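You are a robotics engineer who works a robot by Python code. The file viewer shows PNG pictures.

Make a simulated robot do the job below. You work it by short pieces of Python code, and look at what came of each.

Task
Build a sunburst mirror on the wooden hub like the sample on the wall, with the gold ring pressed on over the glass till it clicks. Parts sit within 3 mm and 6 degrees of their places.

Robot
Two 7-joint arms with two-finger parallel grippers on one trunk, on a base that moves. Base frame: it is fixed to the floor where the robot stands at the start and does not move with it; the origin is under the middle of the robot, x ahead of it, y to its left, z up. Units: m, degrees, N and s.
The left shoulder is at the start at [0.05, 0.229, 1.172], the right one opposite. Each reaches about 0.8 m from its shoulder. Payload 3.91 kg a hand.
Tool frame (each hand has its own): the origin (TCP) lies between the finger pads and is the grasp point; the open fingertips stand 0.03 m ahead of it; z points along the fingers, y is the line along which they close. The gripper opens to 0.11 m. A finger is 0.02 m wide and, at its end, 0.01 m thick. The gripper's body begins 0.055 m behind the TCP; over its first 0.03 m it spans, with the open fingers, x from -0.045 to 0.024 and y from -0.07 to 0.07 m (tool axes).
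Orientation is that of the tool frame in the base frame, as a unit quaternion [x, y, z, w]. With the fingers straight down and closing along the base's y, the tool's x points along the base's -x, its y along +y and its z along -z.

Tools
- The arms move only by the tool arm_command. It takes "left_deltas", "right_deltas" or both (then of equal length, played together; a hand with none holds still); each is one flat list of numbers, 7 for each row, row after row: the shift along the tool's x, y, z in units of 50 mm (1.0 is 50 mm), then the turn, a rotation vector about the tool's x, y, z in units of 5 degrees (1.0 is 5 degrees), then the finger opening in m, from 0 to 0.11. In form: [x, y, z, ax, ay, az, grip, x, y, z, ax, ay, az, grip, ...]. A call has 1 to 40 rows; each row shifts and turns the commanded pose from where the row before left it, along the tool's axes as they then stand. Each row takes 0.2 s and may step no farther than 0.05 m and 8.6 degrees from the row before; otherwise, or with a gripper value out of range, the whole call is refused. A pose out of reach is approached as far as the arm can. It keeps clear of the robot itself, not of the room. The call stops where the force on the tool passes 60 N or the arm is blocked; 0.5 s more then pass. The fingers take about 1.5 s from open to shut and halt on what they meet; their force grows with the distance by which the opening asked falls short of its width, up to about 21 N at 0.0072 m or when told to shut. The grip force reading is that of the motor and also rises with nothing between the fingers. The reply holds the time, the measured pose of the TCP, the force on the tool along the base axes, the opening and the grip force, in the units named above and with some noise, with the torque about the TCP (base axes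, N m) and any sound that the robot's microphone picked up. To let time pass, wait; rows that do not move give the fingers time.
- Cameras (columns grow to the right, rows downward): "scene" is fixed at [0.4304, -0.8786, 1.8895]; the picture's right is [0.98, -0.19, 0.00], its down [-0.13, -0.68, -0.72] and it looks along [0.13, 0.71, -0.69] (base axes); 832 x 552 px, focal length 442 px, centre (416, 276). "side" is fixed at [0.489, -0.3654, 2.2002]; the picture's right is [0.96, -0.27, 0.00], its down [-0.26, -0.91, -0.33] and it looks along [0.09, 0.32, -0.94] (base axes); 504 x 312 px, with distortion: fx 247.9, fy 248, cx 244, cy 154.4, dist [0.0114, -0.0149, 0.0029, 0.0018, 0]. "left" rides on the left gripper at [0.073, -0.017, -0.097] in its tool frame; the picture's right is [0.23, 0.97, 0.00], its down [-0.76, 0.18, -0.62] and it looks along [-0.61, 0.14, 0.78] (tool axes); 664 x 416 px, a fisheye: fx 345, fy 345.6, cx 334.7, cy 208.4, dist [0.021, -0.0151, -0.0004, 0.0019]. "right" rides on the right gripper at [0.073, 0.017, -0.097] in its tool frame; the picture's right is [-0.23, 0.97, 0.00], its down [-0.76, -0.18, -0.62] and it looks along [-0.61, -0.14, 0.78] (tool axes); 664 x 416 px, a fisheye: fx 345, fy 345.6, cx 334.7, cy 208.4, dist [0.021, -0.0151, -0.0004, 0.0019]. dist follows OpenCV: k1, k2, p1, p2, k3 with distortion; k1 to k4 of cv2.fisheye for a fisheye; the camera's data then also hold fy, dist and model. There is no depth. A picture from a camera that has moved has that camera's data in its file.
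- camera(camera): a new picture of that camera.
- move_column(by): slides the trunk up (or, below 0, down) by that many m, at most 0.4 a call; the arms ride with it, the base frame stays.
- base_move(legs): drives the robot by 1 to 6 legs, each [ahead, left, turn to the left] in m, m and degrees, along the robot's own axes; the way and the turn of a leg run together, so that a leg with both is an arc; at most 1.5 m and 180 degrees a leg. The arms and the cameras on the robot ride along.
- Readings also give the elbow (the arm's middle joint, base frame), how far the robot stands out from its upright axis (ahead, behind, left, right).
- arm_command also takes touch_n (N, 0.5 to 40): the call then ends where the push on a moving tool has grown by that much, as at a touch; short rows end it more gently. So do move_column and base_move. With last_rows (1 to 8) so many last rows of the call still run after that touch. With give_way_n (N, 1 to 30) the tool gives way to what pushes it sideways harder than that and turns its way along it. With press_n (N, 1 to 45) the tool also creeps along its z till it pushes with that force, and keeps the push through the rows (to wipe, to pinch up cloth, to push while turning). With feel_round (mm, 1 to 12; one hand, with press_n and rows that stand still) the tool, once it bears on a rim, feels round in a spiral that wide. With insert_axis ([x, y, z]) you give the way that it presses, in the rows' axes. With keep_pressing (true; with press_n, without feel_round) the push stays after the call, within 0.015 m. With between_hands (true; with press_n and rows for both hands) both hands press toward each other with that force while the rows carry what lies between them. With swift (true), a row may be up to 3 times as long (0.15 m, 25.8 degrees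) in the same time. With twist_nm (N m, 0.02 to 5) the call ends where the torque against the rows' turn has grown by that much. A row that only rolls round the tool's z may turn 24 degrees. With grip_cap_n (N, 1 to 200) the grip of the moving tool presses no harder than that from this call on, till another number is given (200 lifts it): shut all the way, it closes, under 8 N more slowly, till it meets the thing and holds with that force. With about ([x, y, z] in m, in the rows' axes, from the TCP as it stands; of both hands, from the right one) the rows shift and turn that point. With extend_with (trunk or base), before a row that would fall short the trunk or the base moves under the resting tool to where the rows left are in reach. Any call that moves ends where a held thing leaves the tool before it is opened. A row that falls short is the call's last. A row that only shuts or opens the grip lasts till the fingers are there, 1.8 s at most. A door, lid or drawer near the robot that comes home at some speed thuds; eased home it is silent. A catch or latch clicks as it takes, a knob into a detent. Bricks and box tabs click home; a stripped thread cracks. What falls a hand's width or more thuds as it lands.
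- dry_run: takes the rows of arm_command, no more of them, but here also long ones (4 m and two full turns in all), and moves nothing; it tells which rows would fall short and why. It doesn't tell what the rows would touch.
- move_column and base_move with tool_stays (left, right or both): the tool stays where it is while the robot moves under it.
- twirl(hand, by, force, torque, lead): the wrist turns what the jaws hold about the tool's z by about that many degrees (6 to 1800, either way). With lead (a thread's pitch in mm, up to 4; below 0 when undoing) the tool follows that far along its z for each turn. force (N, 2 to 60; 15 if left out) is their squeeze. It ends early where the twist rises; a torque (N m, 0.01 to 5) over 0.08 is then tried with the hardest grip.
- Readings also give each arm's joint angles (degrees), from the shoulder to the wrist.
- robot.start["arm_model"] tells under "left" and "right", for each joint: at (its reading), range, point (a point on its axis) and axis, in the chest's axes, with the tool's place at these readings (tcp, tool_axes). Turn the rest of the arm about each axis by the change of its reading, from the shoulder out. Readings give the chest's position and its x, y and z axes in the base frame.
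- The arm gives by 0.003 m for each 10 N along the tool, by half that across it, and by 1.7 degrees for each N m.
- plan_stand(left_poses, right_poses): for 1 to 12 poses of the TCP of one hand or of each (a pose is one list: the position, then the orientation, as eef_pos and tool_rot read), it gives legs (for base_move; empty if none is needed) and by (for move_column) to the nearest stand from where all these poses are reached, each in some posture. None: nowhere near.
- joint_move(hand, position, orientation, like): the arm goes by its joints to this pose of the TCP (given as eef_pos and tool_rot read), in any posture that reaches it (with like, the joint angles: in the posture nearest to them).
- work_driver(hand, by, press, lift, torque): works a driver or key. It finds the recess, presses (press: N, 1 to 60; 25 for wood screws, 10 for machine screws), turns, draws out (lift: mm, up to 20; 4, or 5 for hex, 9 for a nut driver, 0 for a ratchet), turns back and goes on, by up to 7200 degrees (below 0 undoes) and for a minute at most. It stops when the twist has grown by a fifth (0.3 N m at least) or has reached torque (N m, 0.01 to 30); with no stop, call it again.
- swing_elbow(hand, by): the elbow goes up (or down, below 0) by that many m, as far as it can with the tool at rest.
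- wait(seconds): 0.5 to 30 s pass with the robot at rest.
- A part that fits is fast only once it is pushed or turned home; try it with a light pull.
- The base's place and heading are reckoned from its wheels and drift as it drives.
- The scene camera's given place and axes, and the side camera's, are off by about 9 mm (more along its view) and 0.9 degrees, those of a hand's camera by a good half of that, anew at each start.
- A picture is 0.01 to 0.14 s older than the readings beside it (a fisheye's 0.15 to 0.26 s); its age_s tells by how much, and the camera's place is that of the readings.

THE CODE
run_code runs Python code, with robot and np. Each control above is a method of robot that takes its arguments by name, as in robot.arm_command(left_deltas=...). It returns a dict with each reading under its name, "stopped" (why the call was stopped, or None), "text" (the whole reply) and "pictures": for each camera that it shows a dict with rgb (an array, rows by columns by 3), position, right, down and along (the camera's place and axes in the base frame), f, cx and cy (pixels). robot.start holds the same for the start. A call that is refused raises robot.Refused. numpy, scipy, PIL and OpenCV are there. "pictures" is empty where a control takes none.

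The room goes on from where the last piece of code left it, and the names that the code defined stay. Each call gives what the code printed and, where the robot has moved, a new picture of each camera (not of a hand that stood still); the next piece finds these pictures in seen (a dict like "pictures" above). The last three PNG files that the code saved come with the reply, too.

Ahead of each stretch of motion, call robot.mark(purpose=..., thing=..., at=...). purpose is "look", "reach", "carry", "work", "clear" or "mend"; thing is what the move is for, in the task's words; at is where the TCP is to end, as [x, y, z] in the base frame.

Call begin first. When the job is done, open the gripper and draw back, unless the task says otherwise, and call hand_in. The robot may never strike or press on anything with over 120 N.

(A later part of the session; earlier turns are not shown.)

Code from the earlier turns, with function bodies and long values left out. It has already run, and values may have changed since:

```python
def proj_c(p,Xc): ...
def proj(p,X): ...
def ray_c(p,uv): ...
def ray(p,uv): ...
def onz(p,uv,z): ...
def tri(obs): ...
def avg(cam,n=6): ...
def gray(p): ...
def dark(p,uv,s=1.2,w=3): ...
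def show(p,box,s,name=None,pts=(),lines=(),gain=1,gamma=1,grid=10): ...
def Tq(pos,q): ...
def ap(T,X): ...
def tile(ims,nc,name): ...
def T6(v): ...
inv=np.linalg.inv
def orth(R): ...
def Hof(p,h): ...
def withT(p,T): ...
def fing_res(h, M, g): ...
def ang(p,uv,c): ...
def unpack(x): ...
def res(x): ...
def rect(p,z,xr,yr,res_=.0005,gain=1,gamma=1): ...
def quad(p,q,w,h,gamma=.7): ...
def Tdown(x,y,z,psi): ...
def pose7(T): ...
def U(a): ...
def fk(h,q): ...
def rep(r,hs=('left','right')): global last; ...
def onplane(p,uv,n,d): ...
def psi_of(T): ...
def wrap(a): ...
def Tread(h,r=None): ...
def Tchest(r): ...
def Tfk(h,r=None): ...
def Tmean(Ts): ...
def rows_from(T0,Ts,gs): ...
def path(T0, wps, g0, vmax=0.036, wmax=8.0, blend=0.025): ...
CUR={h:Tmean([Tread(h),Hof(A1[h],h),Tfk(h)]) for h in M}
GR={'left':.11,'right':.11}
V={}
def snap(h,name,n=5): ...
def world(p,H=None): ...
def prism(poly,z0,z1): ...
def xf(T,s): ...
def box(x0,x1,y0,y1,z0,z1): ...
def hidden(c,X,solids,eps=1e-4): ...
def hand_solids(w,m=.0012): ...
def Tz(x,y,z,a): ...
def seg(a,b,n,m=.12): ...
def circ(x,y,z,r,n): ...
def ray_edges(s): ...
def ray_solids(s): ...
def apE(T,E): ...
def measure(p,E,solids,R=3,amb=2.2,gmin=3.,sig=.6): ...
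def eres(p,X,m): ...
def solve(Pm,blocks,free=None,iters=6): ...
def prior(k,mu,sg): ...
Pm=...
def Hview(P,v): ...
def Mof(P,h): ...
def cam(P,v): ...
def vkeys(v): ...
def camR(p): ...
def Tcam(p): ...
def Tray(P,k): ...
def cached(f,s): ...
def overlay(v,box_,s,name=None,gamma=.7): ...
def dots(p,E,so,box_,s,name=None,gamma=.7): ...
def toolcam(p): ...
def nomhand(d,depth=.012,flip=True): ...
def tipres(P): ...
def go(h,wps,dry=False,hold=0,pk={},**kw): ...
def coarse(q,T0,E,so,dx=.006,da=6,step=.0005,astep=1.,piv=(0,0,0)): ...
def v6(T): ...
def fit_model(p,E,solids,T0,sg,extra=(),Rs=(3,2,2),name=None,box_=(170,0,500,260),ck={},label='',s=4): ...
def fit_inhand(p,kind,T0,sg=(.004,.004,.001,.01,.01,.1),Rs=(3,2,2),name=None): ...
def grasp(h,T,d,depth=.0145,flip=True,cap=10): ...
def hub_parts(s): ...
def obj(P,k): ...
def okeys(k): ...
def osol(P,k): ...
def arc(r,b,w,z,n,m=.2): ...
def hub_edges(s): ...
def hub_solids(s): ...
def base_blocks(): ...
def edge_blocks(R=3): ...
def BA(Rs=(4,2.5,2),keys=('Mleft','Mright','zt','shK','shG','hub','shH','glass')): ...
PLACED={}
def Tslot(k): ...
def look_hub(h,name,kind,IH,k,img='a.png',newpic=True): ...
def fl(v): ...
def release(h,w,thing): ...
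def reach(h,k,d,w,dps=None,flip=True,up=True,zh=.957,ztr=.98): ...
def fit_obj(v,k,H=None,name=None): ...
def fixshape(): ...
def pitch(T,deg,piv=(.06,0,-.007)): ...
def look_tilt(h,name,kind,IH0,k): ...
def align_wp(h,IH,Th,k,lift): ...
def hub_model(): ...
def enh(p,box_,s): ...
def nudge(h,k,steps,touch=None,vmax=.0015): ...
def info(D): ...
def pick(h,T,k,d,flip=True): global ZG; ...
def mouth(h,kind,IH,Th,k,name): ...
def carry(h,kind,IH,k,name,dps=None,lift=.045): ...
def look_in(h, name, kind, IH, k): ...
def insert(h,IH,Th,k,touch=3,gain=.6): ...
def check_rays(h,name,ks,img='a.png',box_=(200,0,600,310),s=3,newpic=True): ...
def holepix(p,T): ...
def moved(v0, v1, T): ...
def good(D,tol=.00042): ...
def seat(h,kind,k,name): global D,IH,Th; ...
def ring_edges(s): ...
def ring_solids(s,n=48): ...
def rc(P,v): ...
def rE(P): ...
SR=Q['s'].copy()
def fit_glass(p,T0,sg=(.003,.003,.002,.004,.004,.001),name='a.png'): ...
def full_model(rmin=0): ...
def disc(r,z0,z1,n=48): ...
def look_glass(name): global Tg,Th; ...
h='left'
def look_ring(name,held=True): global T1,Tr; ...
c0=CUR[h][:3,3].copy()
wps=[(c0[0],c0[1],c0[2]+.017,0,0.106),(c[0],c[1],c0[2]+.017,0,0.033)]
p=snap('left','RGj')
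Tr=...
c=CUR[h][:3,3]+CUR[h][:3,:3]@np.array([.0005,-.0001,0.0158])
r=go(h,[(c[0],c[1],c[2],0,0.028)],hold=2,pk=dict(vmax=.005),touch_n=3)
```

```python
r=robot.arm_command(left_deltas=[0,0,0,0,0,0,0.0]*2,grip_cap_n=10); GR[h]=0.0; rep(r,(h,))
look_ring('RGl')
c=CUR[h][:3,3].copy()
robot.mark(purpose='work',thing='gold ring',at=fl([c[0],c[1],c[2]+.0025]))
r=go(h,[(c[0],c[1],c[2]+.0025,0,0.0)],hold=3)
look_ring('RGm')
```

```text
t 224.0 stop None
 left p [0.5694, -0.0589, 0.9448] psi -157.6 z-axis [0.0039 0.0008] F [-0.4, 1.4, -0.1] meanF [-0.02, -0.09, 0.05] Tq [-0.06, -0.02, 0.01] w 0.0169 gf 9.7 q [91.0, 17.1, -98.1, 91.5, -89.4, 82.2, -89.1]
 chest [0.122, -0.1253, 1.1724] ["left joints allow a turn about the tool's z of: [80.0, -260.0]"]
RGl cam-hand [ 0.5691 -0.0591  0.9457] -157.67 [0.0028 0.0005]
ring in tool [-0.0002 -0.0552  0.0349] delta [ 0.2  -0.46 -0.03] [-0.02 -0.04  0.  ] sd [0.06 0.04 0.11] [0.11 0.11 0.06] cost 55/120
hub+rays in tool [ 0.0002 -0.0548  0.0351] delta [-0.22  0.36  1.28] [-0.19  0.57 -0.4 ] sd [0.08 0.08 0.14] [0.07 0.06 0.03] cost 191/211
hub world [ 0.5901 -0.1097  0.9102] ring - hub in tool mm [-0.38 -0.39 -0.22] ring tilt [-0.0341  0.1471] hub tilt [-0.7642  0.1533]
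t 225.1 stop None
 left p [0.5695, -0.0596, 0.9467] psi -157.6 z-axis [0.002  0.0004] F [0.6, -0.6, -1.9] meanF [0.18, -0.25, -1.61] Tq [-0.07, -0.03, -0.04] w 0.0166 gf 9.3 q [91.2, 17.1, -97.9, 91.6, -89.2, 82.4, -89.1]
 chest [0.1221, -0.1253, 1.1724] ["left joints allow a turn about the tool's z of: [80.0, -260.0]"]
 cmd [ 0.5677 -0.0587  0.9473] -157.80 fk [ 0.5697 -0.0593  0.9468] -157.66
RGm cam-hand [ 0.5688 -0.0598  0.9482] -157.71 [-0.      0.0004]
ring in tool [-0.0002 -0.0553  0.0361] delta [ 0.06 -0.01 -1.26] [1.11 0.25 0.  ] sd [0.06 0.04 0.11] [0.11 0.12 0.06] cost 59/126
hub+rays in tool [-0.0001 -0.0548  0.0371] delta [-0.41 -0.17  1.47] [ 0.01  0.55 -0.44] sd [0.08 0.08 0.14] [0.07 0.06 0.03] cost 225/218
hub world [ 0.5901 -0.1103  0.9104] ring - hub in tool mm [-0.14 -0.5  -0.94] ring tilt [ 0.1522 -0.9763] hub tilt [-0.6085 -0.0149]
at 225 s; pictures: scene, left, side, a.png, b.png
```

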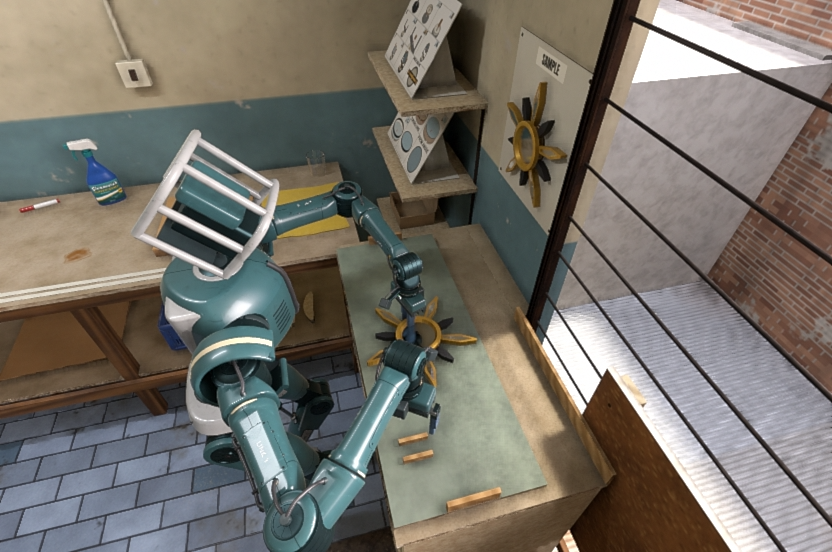

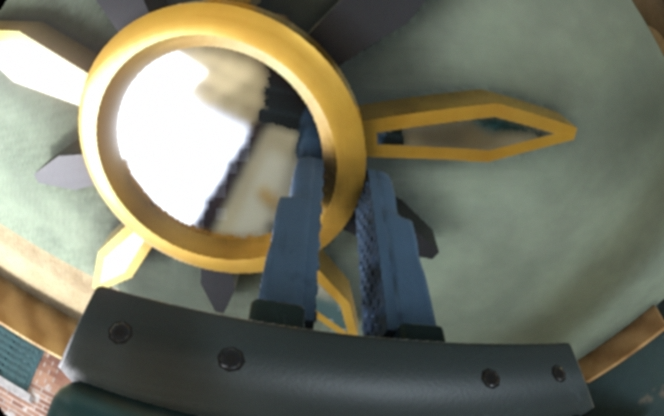

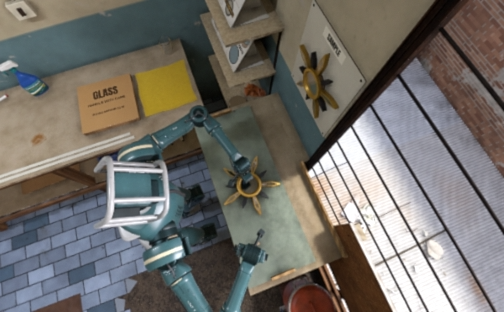

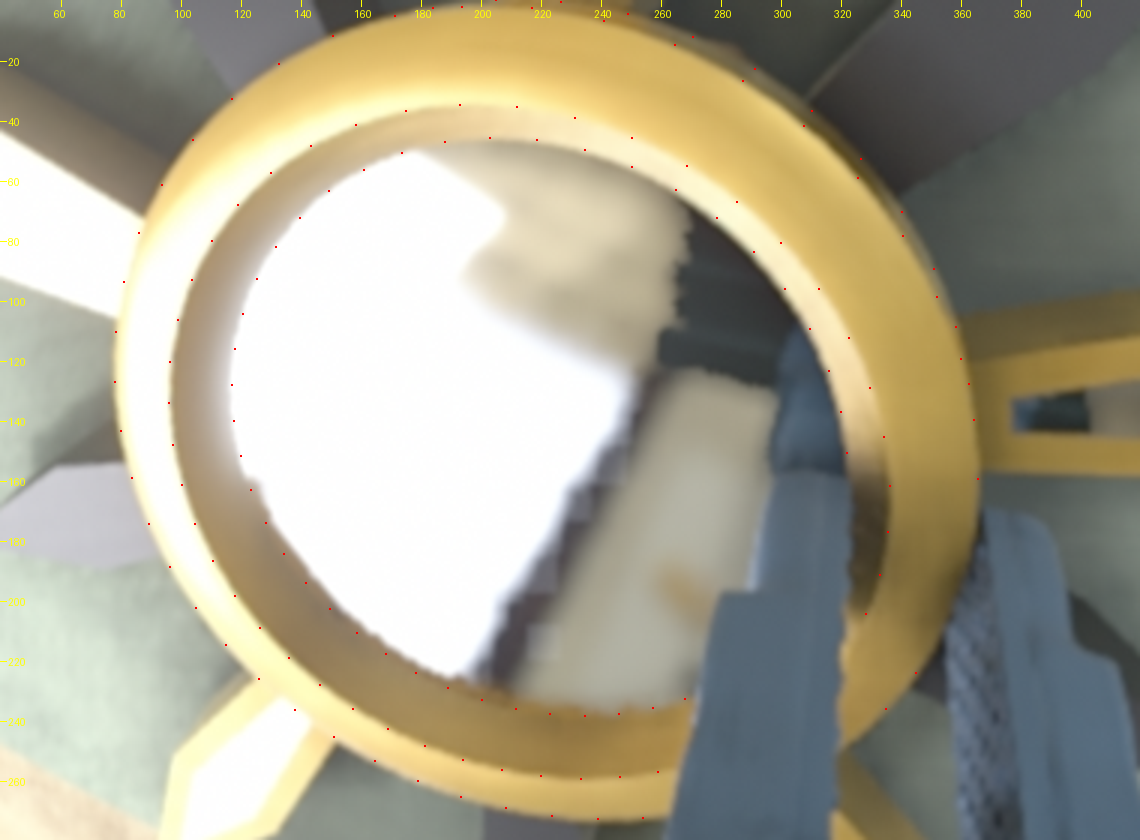

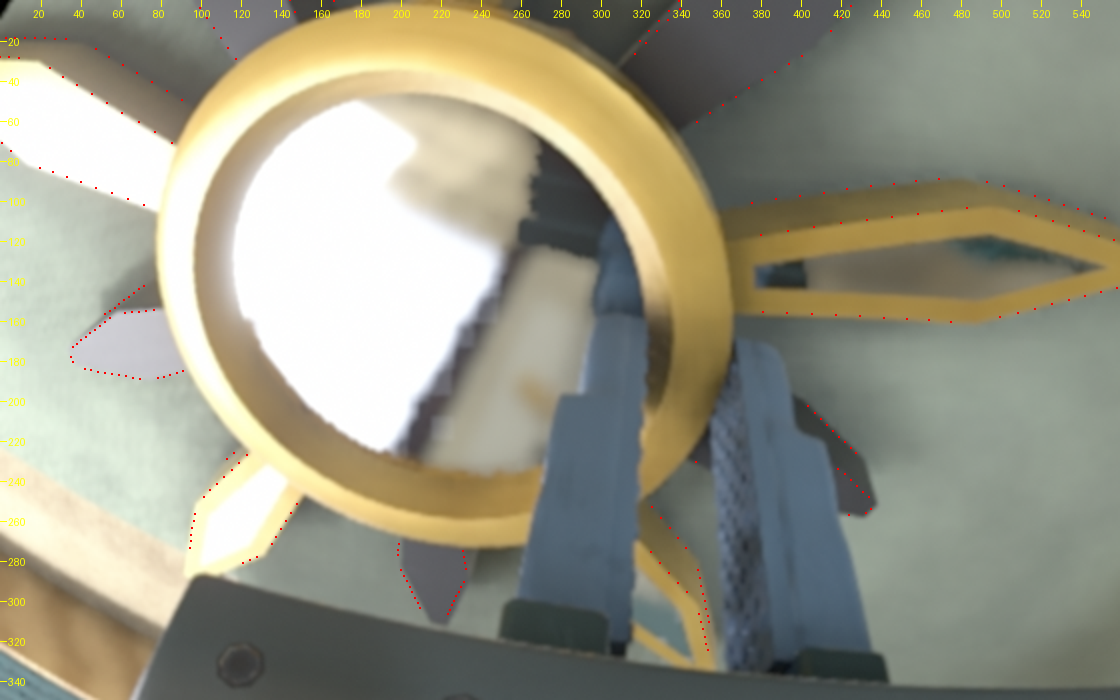

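```python
r=go(h,[(c[0],c[1],c[2],0,0.0)],hold=1)
robot.mark(purpose='clear',thing='gold ring',at=[0.50,0.20,1.06])
r=robot.arm_command(left_deltas=[0,0,0,0,0,0,0.032]); GR[h]=0.032; rep(r,(h,))
r=go(h,[(c[0],c[1],0.985,0,0.034),(0.51,-0.045,1.06,0,0.08)],hold=2,pk=dict(vmax=.03))
p=snap('left','END1')
```

```text
t 225.9 stop None
 left p [0.5694, -0.0591, 0.9451] psi -157.6 z-axis [ 0.0043 -0.0012] F [-0.4, 1.2, 0.3] meanF None Tq [-0.06, 0.03, 0.0] w 0.0166 gf 9.8 q [91.0, 17.1, -98.0, 91.6, -89.4, 82.2, -89.1]
 chest [0.122, -0.1252, 1.1724] ["left joints allow a turn about the tool's z of: [80.0, -260.0]"]
 cmd [ 0.5677 -0.0587  0.9448] -157.80 fk [ 0.5696 -0.0592  0.9449] -157.68
t 226.4 stop None
 left p [0.5694, -0.0592, 0.945] psi -157.6 z-axis [ 0.0043 -0.0012] F [0.0, 0.9, 0.5] meanF [-0.01, 0.57, -0.13] Tq [0.01, -0.04, 0.02] w 0.0315 gf 0.2 q [91.0, 17.2, -98.0, 91.6, -89.4, 82.2, -89.1]
 chest [0.122, -0.1254, 1.1724] ["left joints allow a turn about the tool's z of: [80.0, -260.0]"]
t 228.3 stop None
 left p [0.5124, -0.0457, 1.0592] psi -157.5 z-axis [ 0.0047 -0.0031] F [0.5, -0.4, -0.6] meanF [-0.05, 0.01, 0.07] Tq [0.02, 0.02, -0.04] w 0.0799 gf 0.2 q [101.8, 23.7, -89.0, 105.7, -78.3, 92.3, -81.0]
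 chest [0.122, -0.1254, 1.1724] ["left joints allow a turn about the tool's z of: [90.0, -290.0]"]
 cmd [ 0.51  -0.045  1.06 ] -157.80 fk [ 0.5117 -0.0452  1.0601] -157.54
END1 cam-hand [ 0.5105 -0.0461  1.0612] -157.56 [ 0.0047 -0.0041]
at 228 s; pictures: scene, left, side
```

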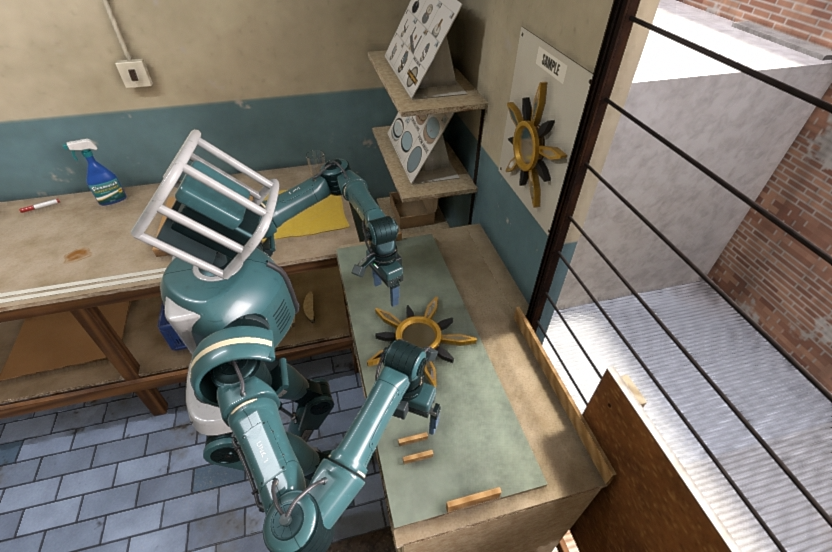

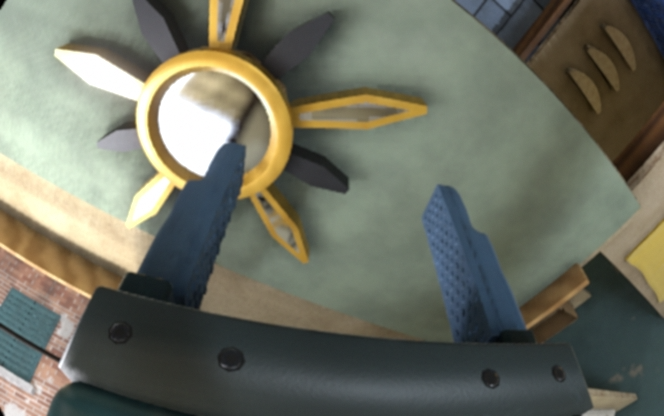

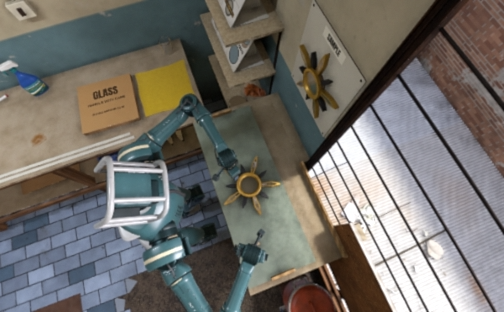

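```python
p=V['END1']; H=Tmean([p['Hc'],p['Hr']])
T0=inv(H)@Tz(*Pm['hub'])
Tr=fit_model(p,ring_edges(SR),ring_solids(SR),T0,(.004,.004,.001,.005,.005,.001),ck=dict(da=0,dx=.005),label='ring')
ex=[xf(Tr,disc(.0652,-.0005,.0118))]
E,So=full_model(); T1=fit_model(p,E,So,Tr,(.004,.004,.0008,.004,.004,.02),extra=ex,ck=dict(da=1,dx=.002),label='hub+rays',name='b.png',box_=(30,0,450,290),s=3)
for k in range(10):
    sh=Pm['sh'+PLACED[k]]
    try: fit_model(p,ray_edges(sh),ray_solids(sh),T1@Tslot(k),(.002,.002,.001,.003,.02,.05),extra=ex+[xf(T1,s_) for s_ in hub_solids(Pm['shH'])],ck=dict(dx=.0005,da=2),label='slot %d %s'%(k,PLACED[k]))
    except Exception as e: print(k,'hidden',e)
ps,_=avg('scene',6); pd,_=avg('side',6)
from PIL import Image
a=Image.fromarray(np.clip(ps['rgb'],0,255).astype('uint8')).crop((350,60,600,400)).resize((1000,1360),Image.BICUBIC); a.save('a.png')
b=Image.fromarray(np.clip(pd['rgb'],0,255).astype('uint8')).crop((200,30,360,230)).resize((960,1200),Image.BICUBIC); b.save('c.png')
```

```text
ring in tool [-0.048  -0.0892  0.1505] delta [ 0.04 -0.6   1.44] [-0.32 -0.1   0.  ] sd [0.15 0.1  0.27] [0.17 0.19 0.06] cost 65/128
hub+rays in tool [-0.0477 -0.0889  0.1506] delta [-0.3   0.29 -0.1 ] [-0.09  0.87 -0.49] sd [0.11 0.08 0.22] [0.09 0.07 0.03] cost 162/363
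0 hidden OpenCV(4.12.0) /io/opencv/modules/imgproc/src/imgwarp.cpp:1703: error: (-215:Assertion failed) !_map1.empty() in function 'remap'

slot 1 G in tool [-0.084  -0.0626  0.1509] delta [-0.27  0.34  0.33] [-0.05 -0.97  0.51] sd [0.97 0.55 0.88] [0.17 0.6  0.4 ] cost 4/59
slot 2 K in tool [-0.0615 -0.046   0.1509] delta [-0.03  0.47  0.01] [-0.04 -0.04 -0.09] sd [0.65 0.55 0.9 ] [0.17 0.93 0.67] cost 3/60
slot 3 G in tool [-0.0342 -0.0468  0.1502] delta [-0.81  0.21  0.21] [-0.09 -0.   -0.27] sd [0.39 0.41 0.84] [0.17 0.79 0.38] cost 7/62
slot 4 K in tool [-0.0119 -0.0624  0.15  ] delta [-0.51 -0.03  0.  ] [-0.01 -0.06  0.21] sd [0.36 0.9  0.99] [0.17 1.05 0.86] cost 2/24
slot 5 G in tool [-0.0038 -0.0891  0.1496] delta [-1.11  0.51  0.21] [-0.   -0.09 -0.51] sd [1.06 0.53 0.96] [0.17 1.11 0.71] cost 1/23
slot 6 K in tool [-0.0115 -0.115   0.1495] delta [-0.39  0.08  0.4 ] [ 0.02 -0.31 -0.46] sd [0.52 0.54 0.91] [0.17 1.04 0.74] cost 2/36
slot 7 G in tool [-0.0344 -0.1311  0.1503] delta [-0.91  0.62 -0.07] [0.08 0.63 0.  ] sd [1.26 0.68 0.92] [0.17 0.77 0.6 ] cost 14/59
slot 8 K in tool [-0.0607 -0.1312  0.1509] delta [-0.94 -0.41 -0.26] [-0.02 -0.24 -0.08] sd [1.16 0.62 0.92] [0.17 0.88 0.67] cost 8/42
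slot 9 G in tool [-0.0828 -0.1144  0.1507] delta [-1.79  0.27  0.36] [ 0.01 -1.63 -0.42] sd [1.16 0.32 0.9 ] [0.17 0.6  0.24] cost 6/40
at 228 s; pictures: b.png, a.png, c.png
```

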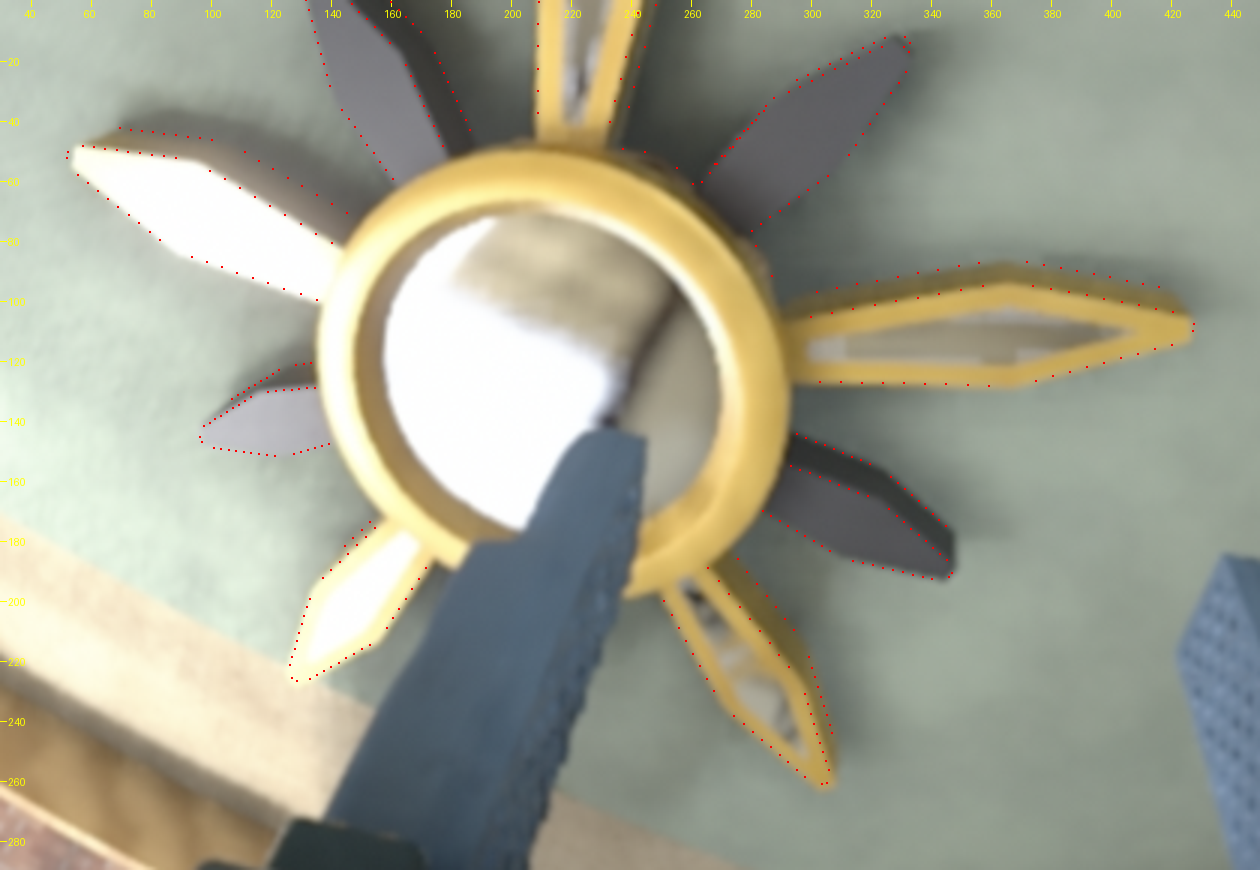

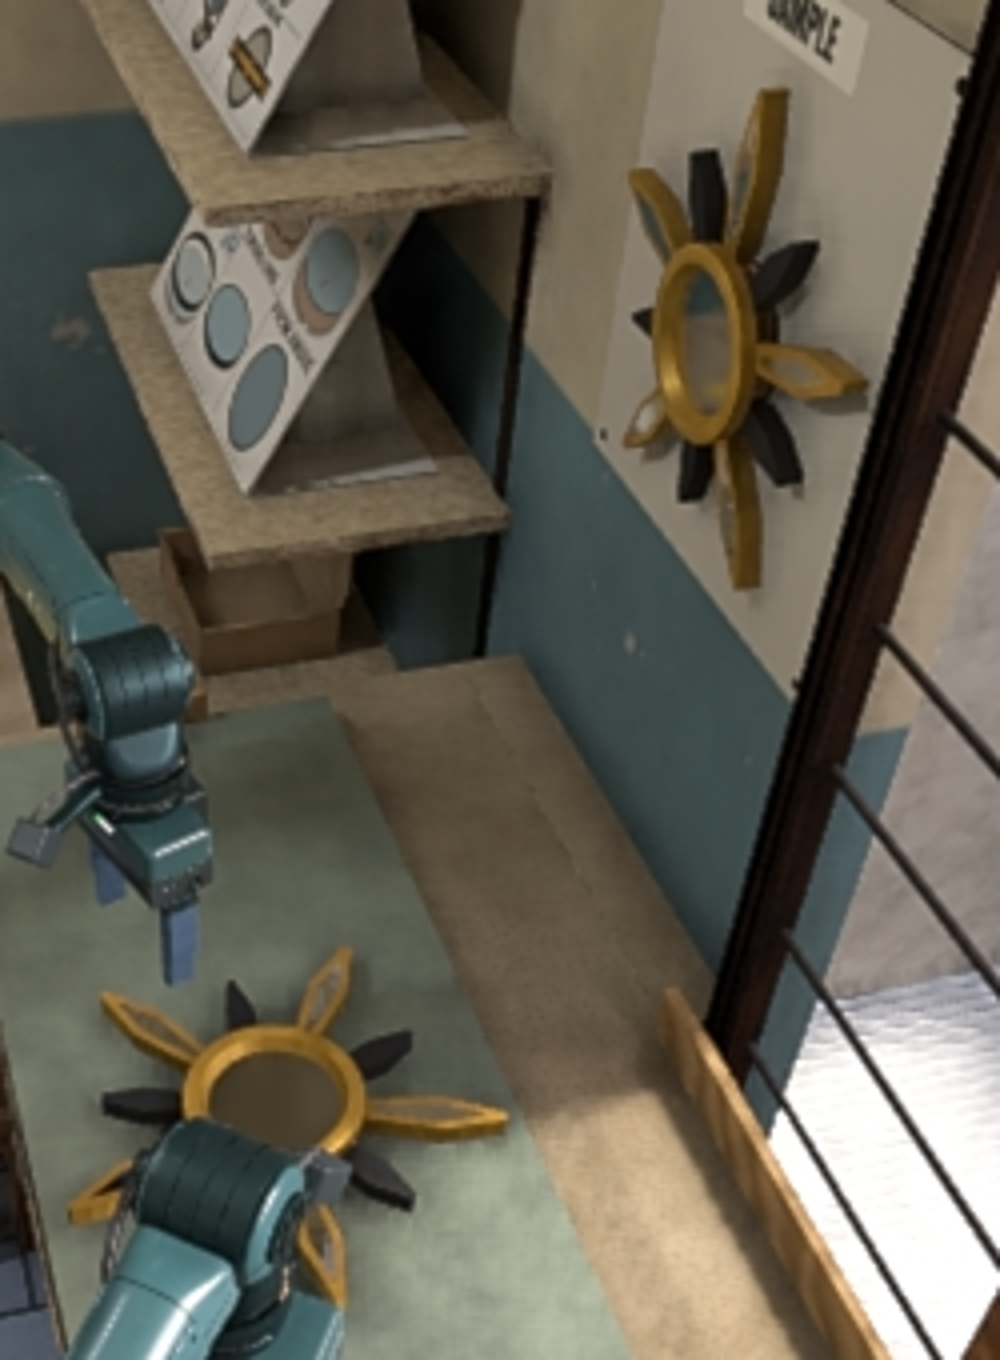

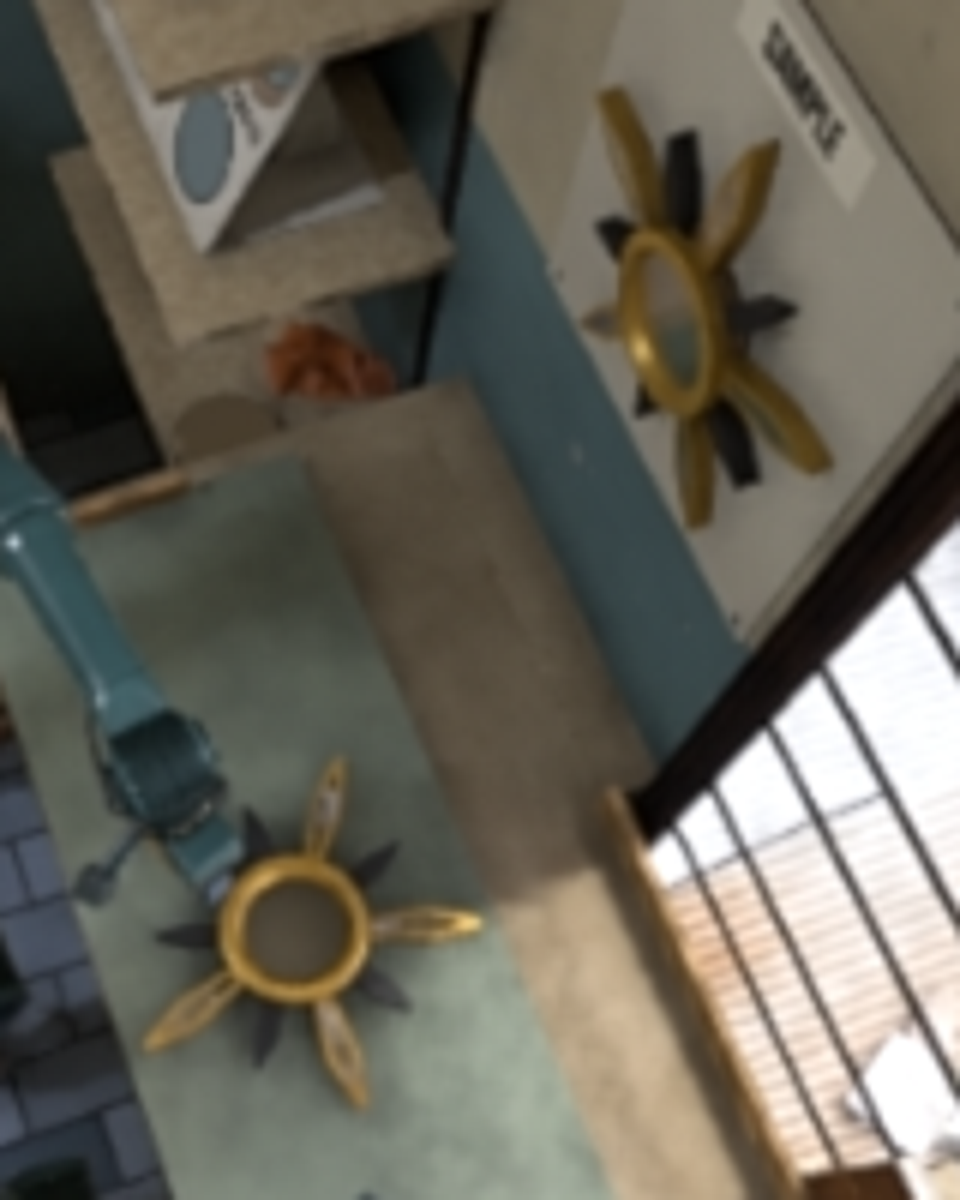

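```python
wps=[(0.50,0.20,1.06,0,0.11)]
if go(h,wps,dry=True):
    r=go(h,wps); rep(r)
```

```text
10 rows: every row is in reach
t 230.7 stop None
 left p [0.4996, 0.2009, 1.0605] psi -157.6 z-axis [ 0.0024 -0.0016] F [-0.6, 1.1, -0.3] meanF None Tq [-0.01, 0.02, -0.01] w 0.1091 gf 0.0 q [102.6, 63.8, -90.3, 112.6, -80.6, 97.9, -114.0]
 chest [0.122, -0.1253, 1.172] ["left joints allow a turn about the tool's z of: [50.0, -280.0]"]
 cmd [0.5  0.2  1.06] -157.80 fk [0.5001 0.2004 1.0607] -157.63
t 230.7 stop None
 left p [0.4996, 0.2009, 1.0605] psi -157.6 z-axis [ 0.0024 -0.0016] F [-0.6, 1.1, -0.3] meanF None Tq [-0.01, 0.02, -0.01] w 0.1091 gf 0.0 q [102.6, 63.8, -90.3, 112.6, -80.6, 97.9, -114.0]
 right p [0.5015, -0.4211, 1.0586] psi 58.1 z-axis [-0.001   0.0017] F [-0.5, 0.3, 0.1] meanF None Tq [0.0, -0.01, -0.03] w 0.1102 gf 0.1 q [94.3, 78.7, -78.8, 123.6, -80.6, 102.3, -6.3]
 chest [0.122, -0.1253, 1.172] ["left joints allow a turn about the tool's z of: [50.0, -280.0]"]
at 231 s; pictures: scene, left, side
```

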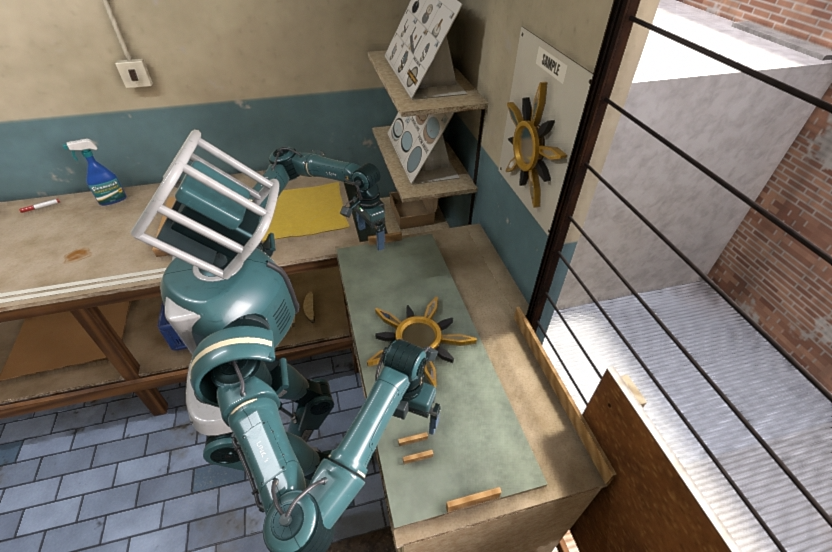

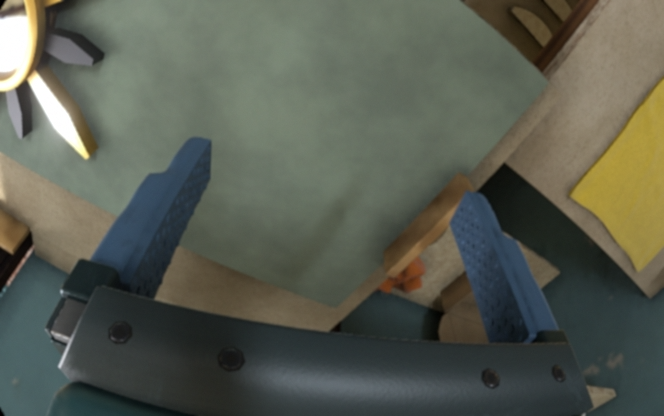

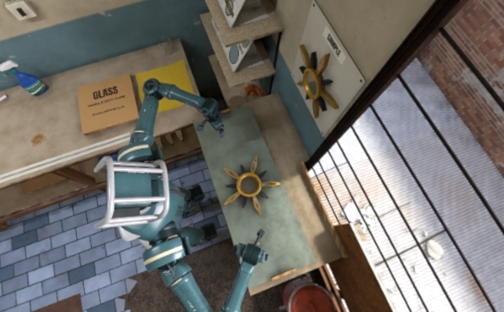

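Request:
hand_in()

```text
Handed in.
```

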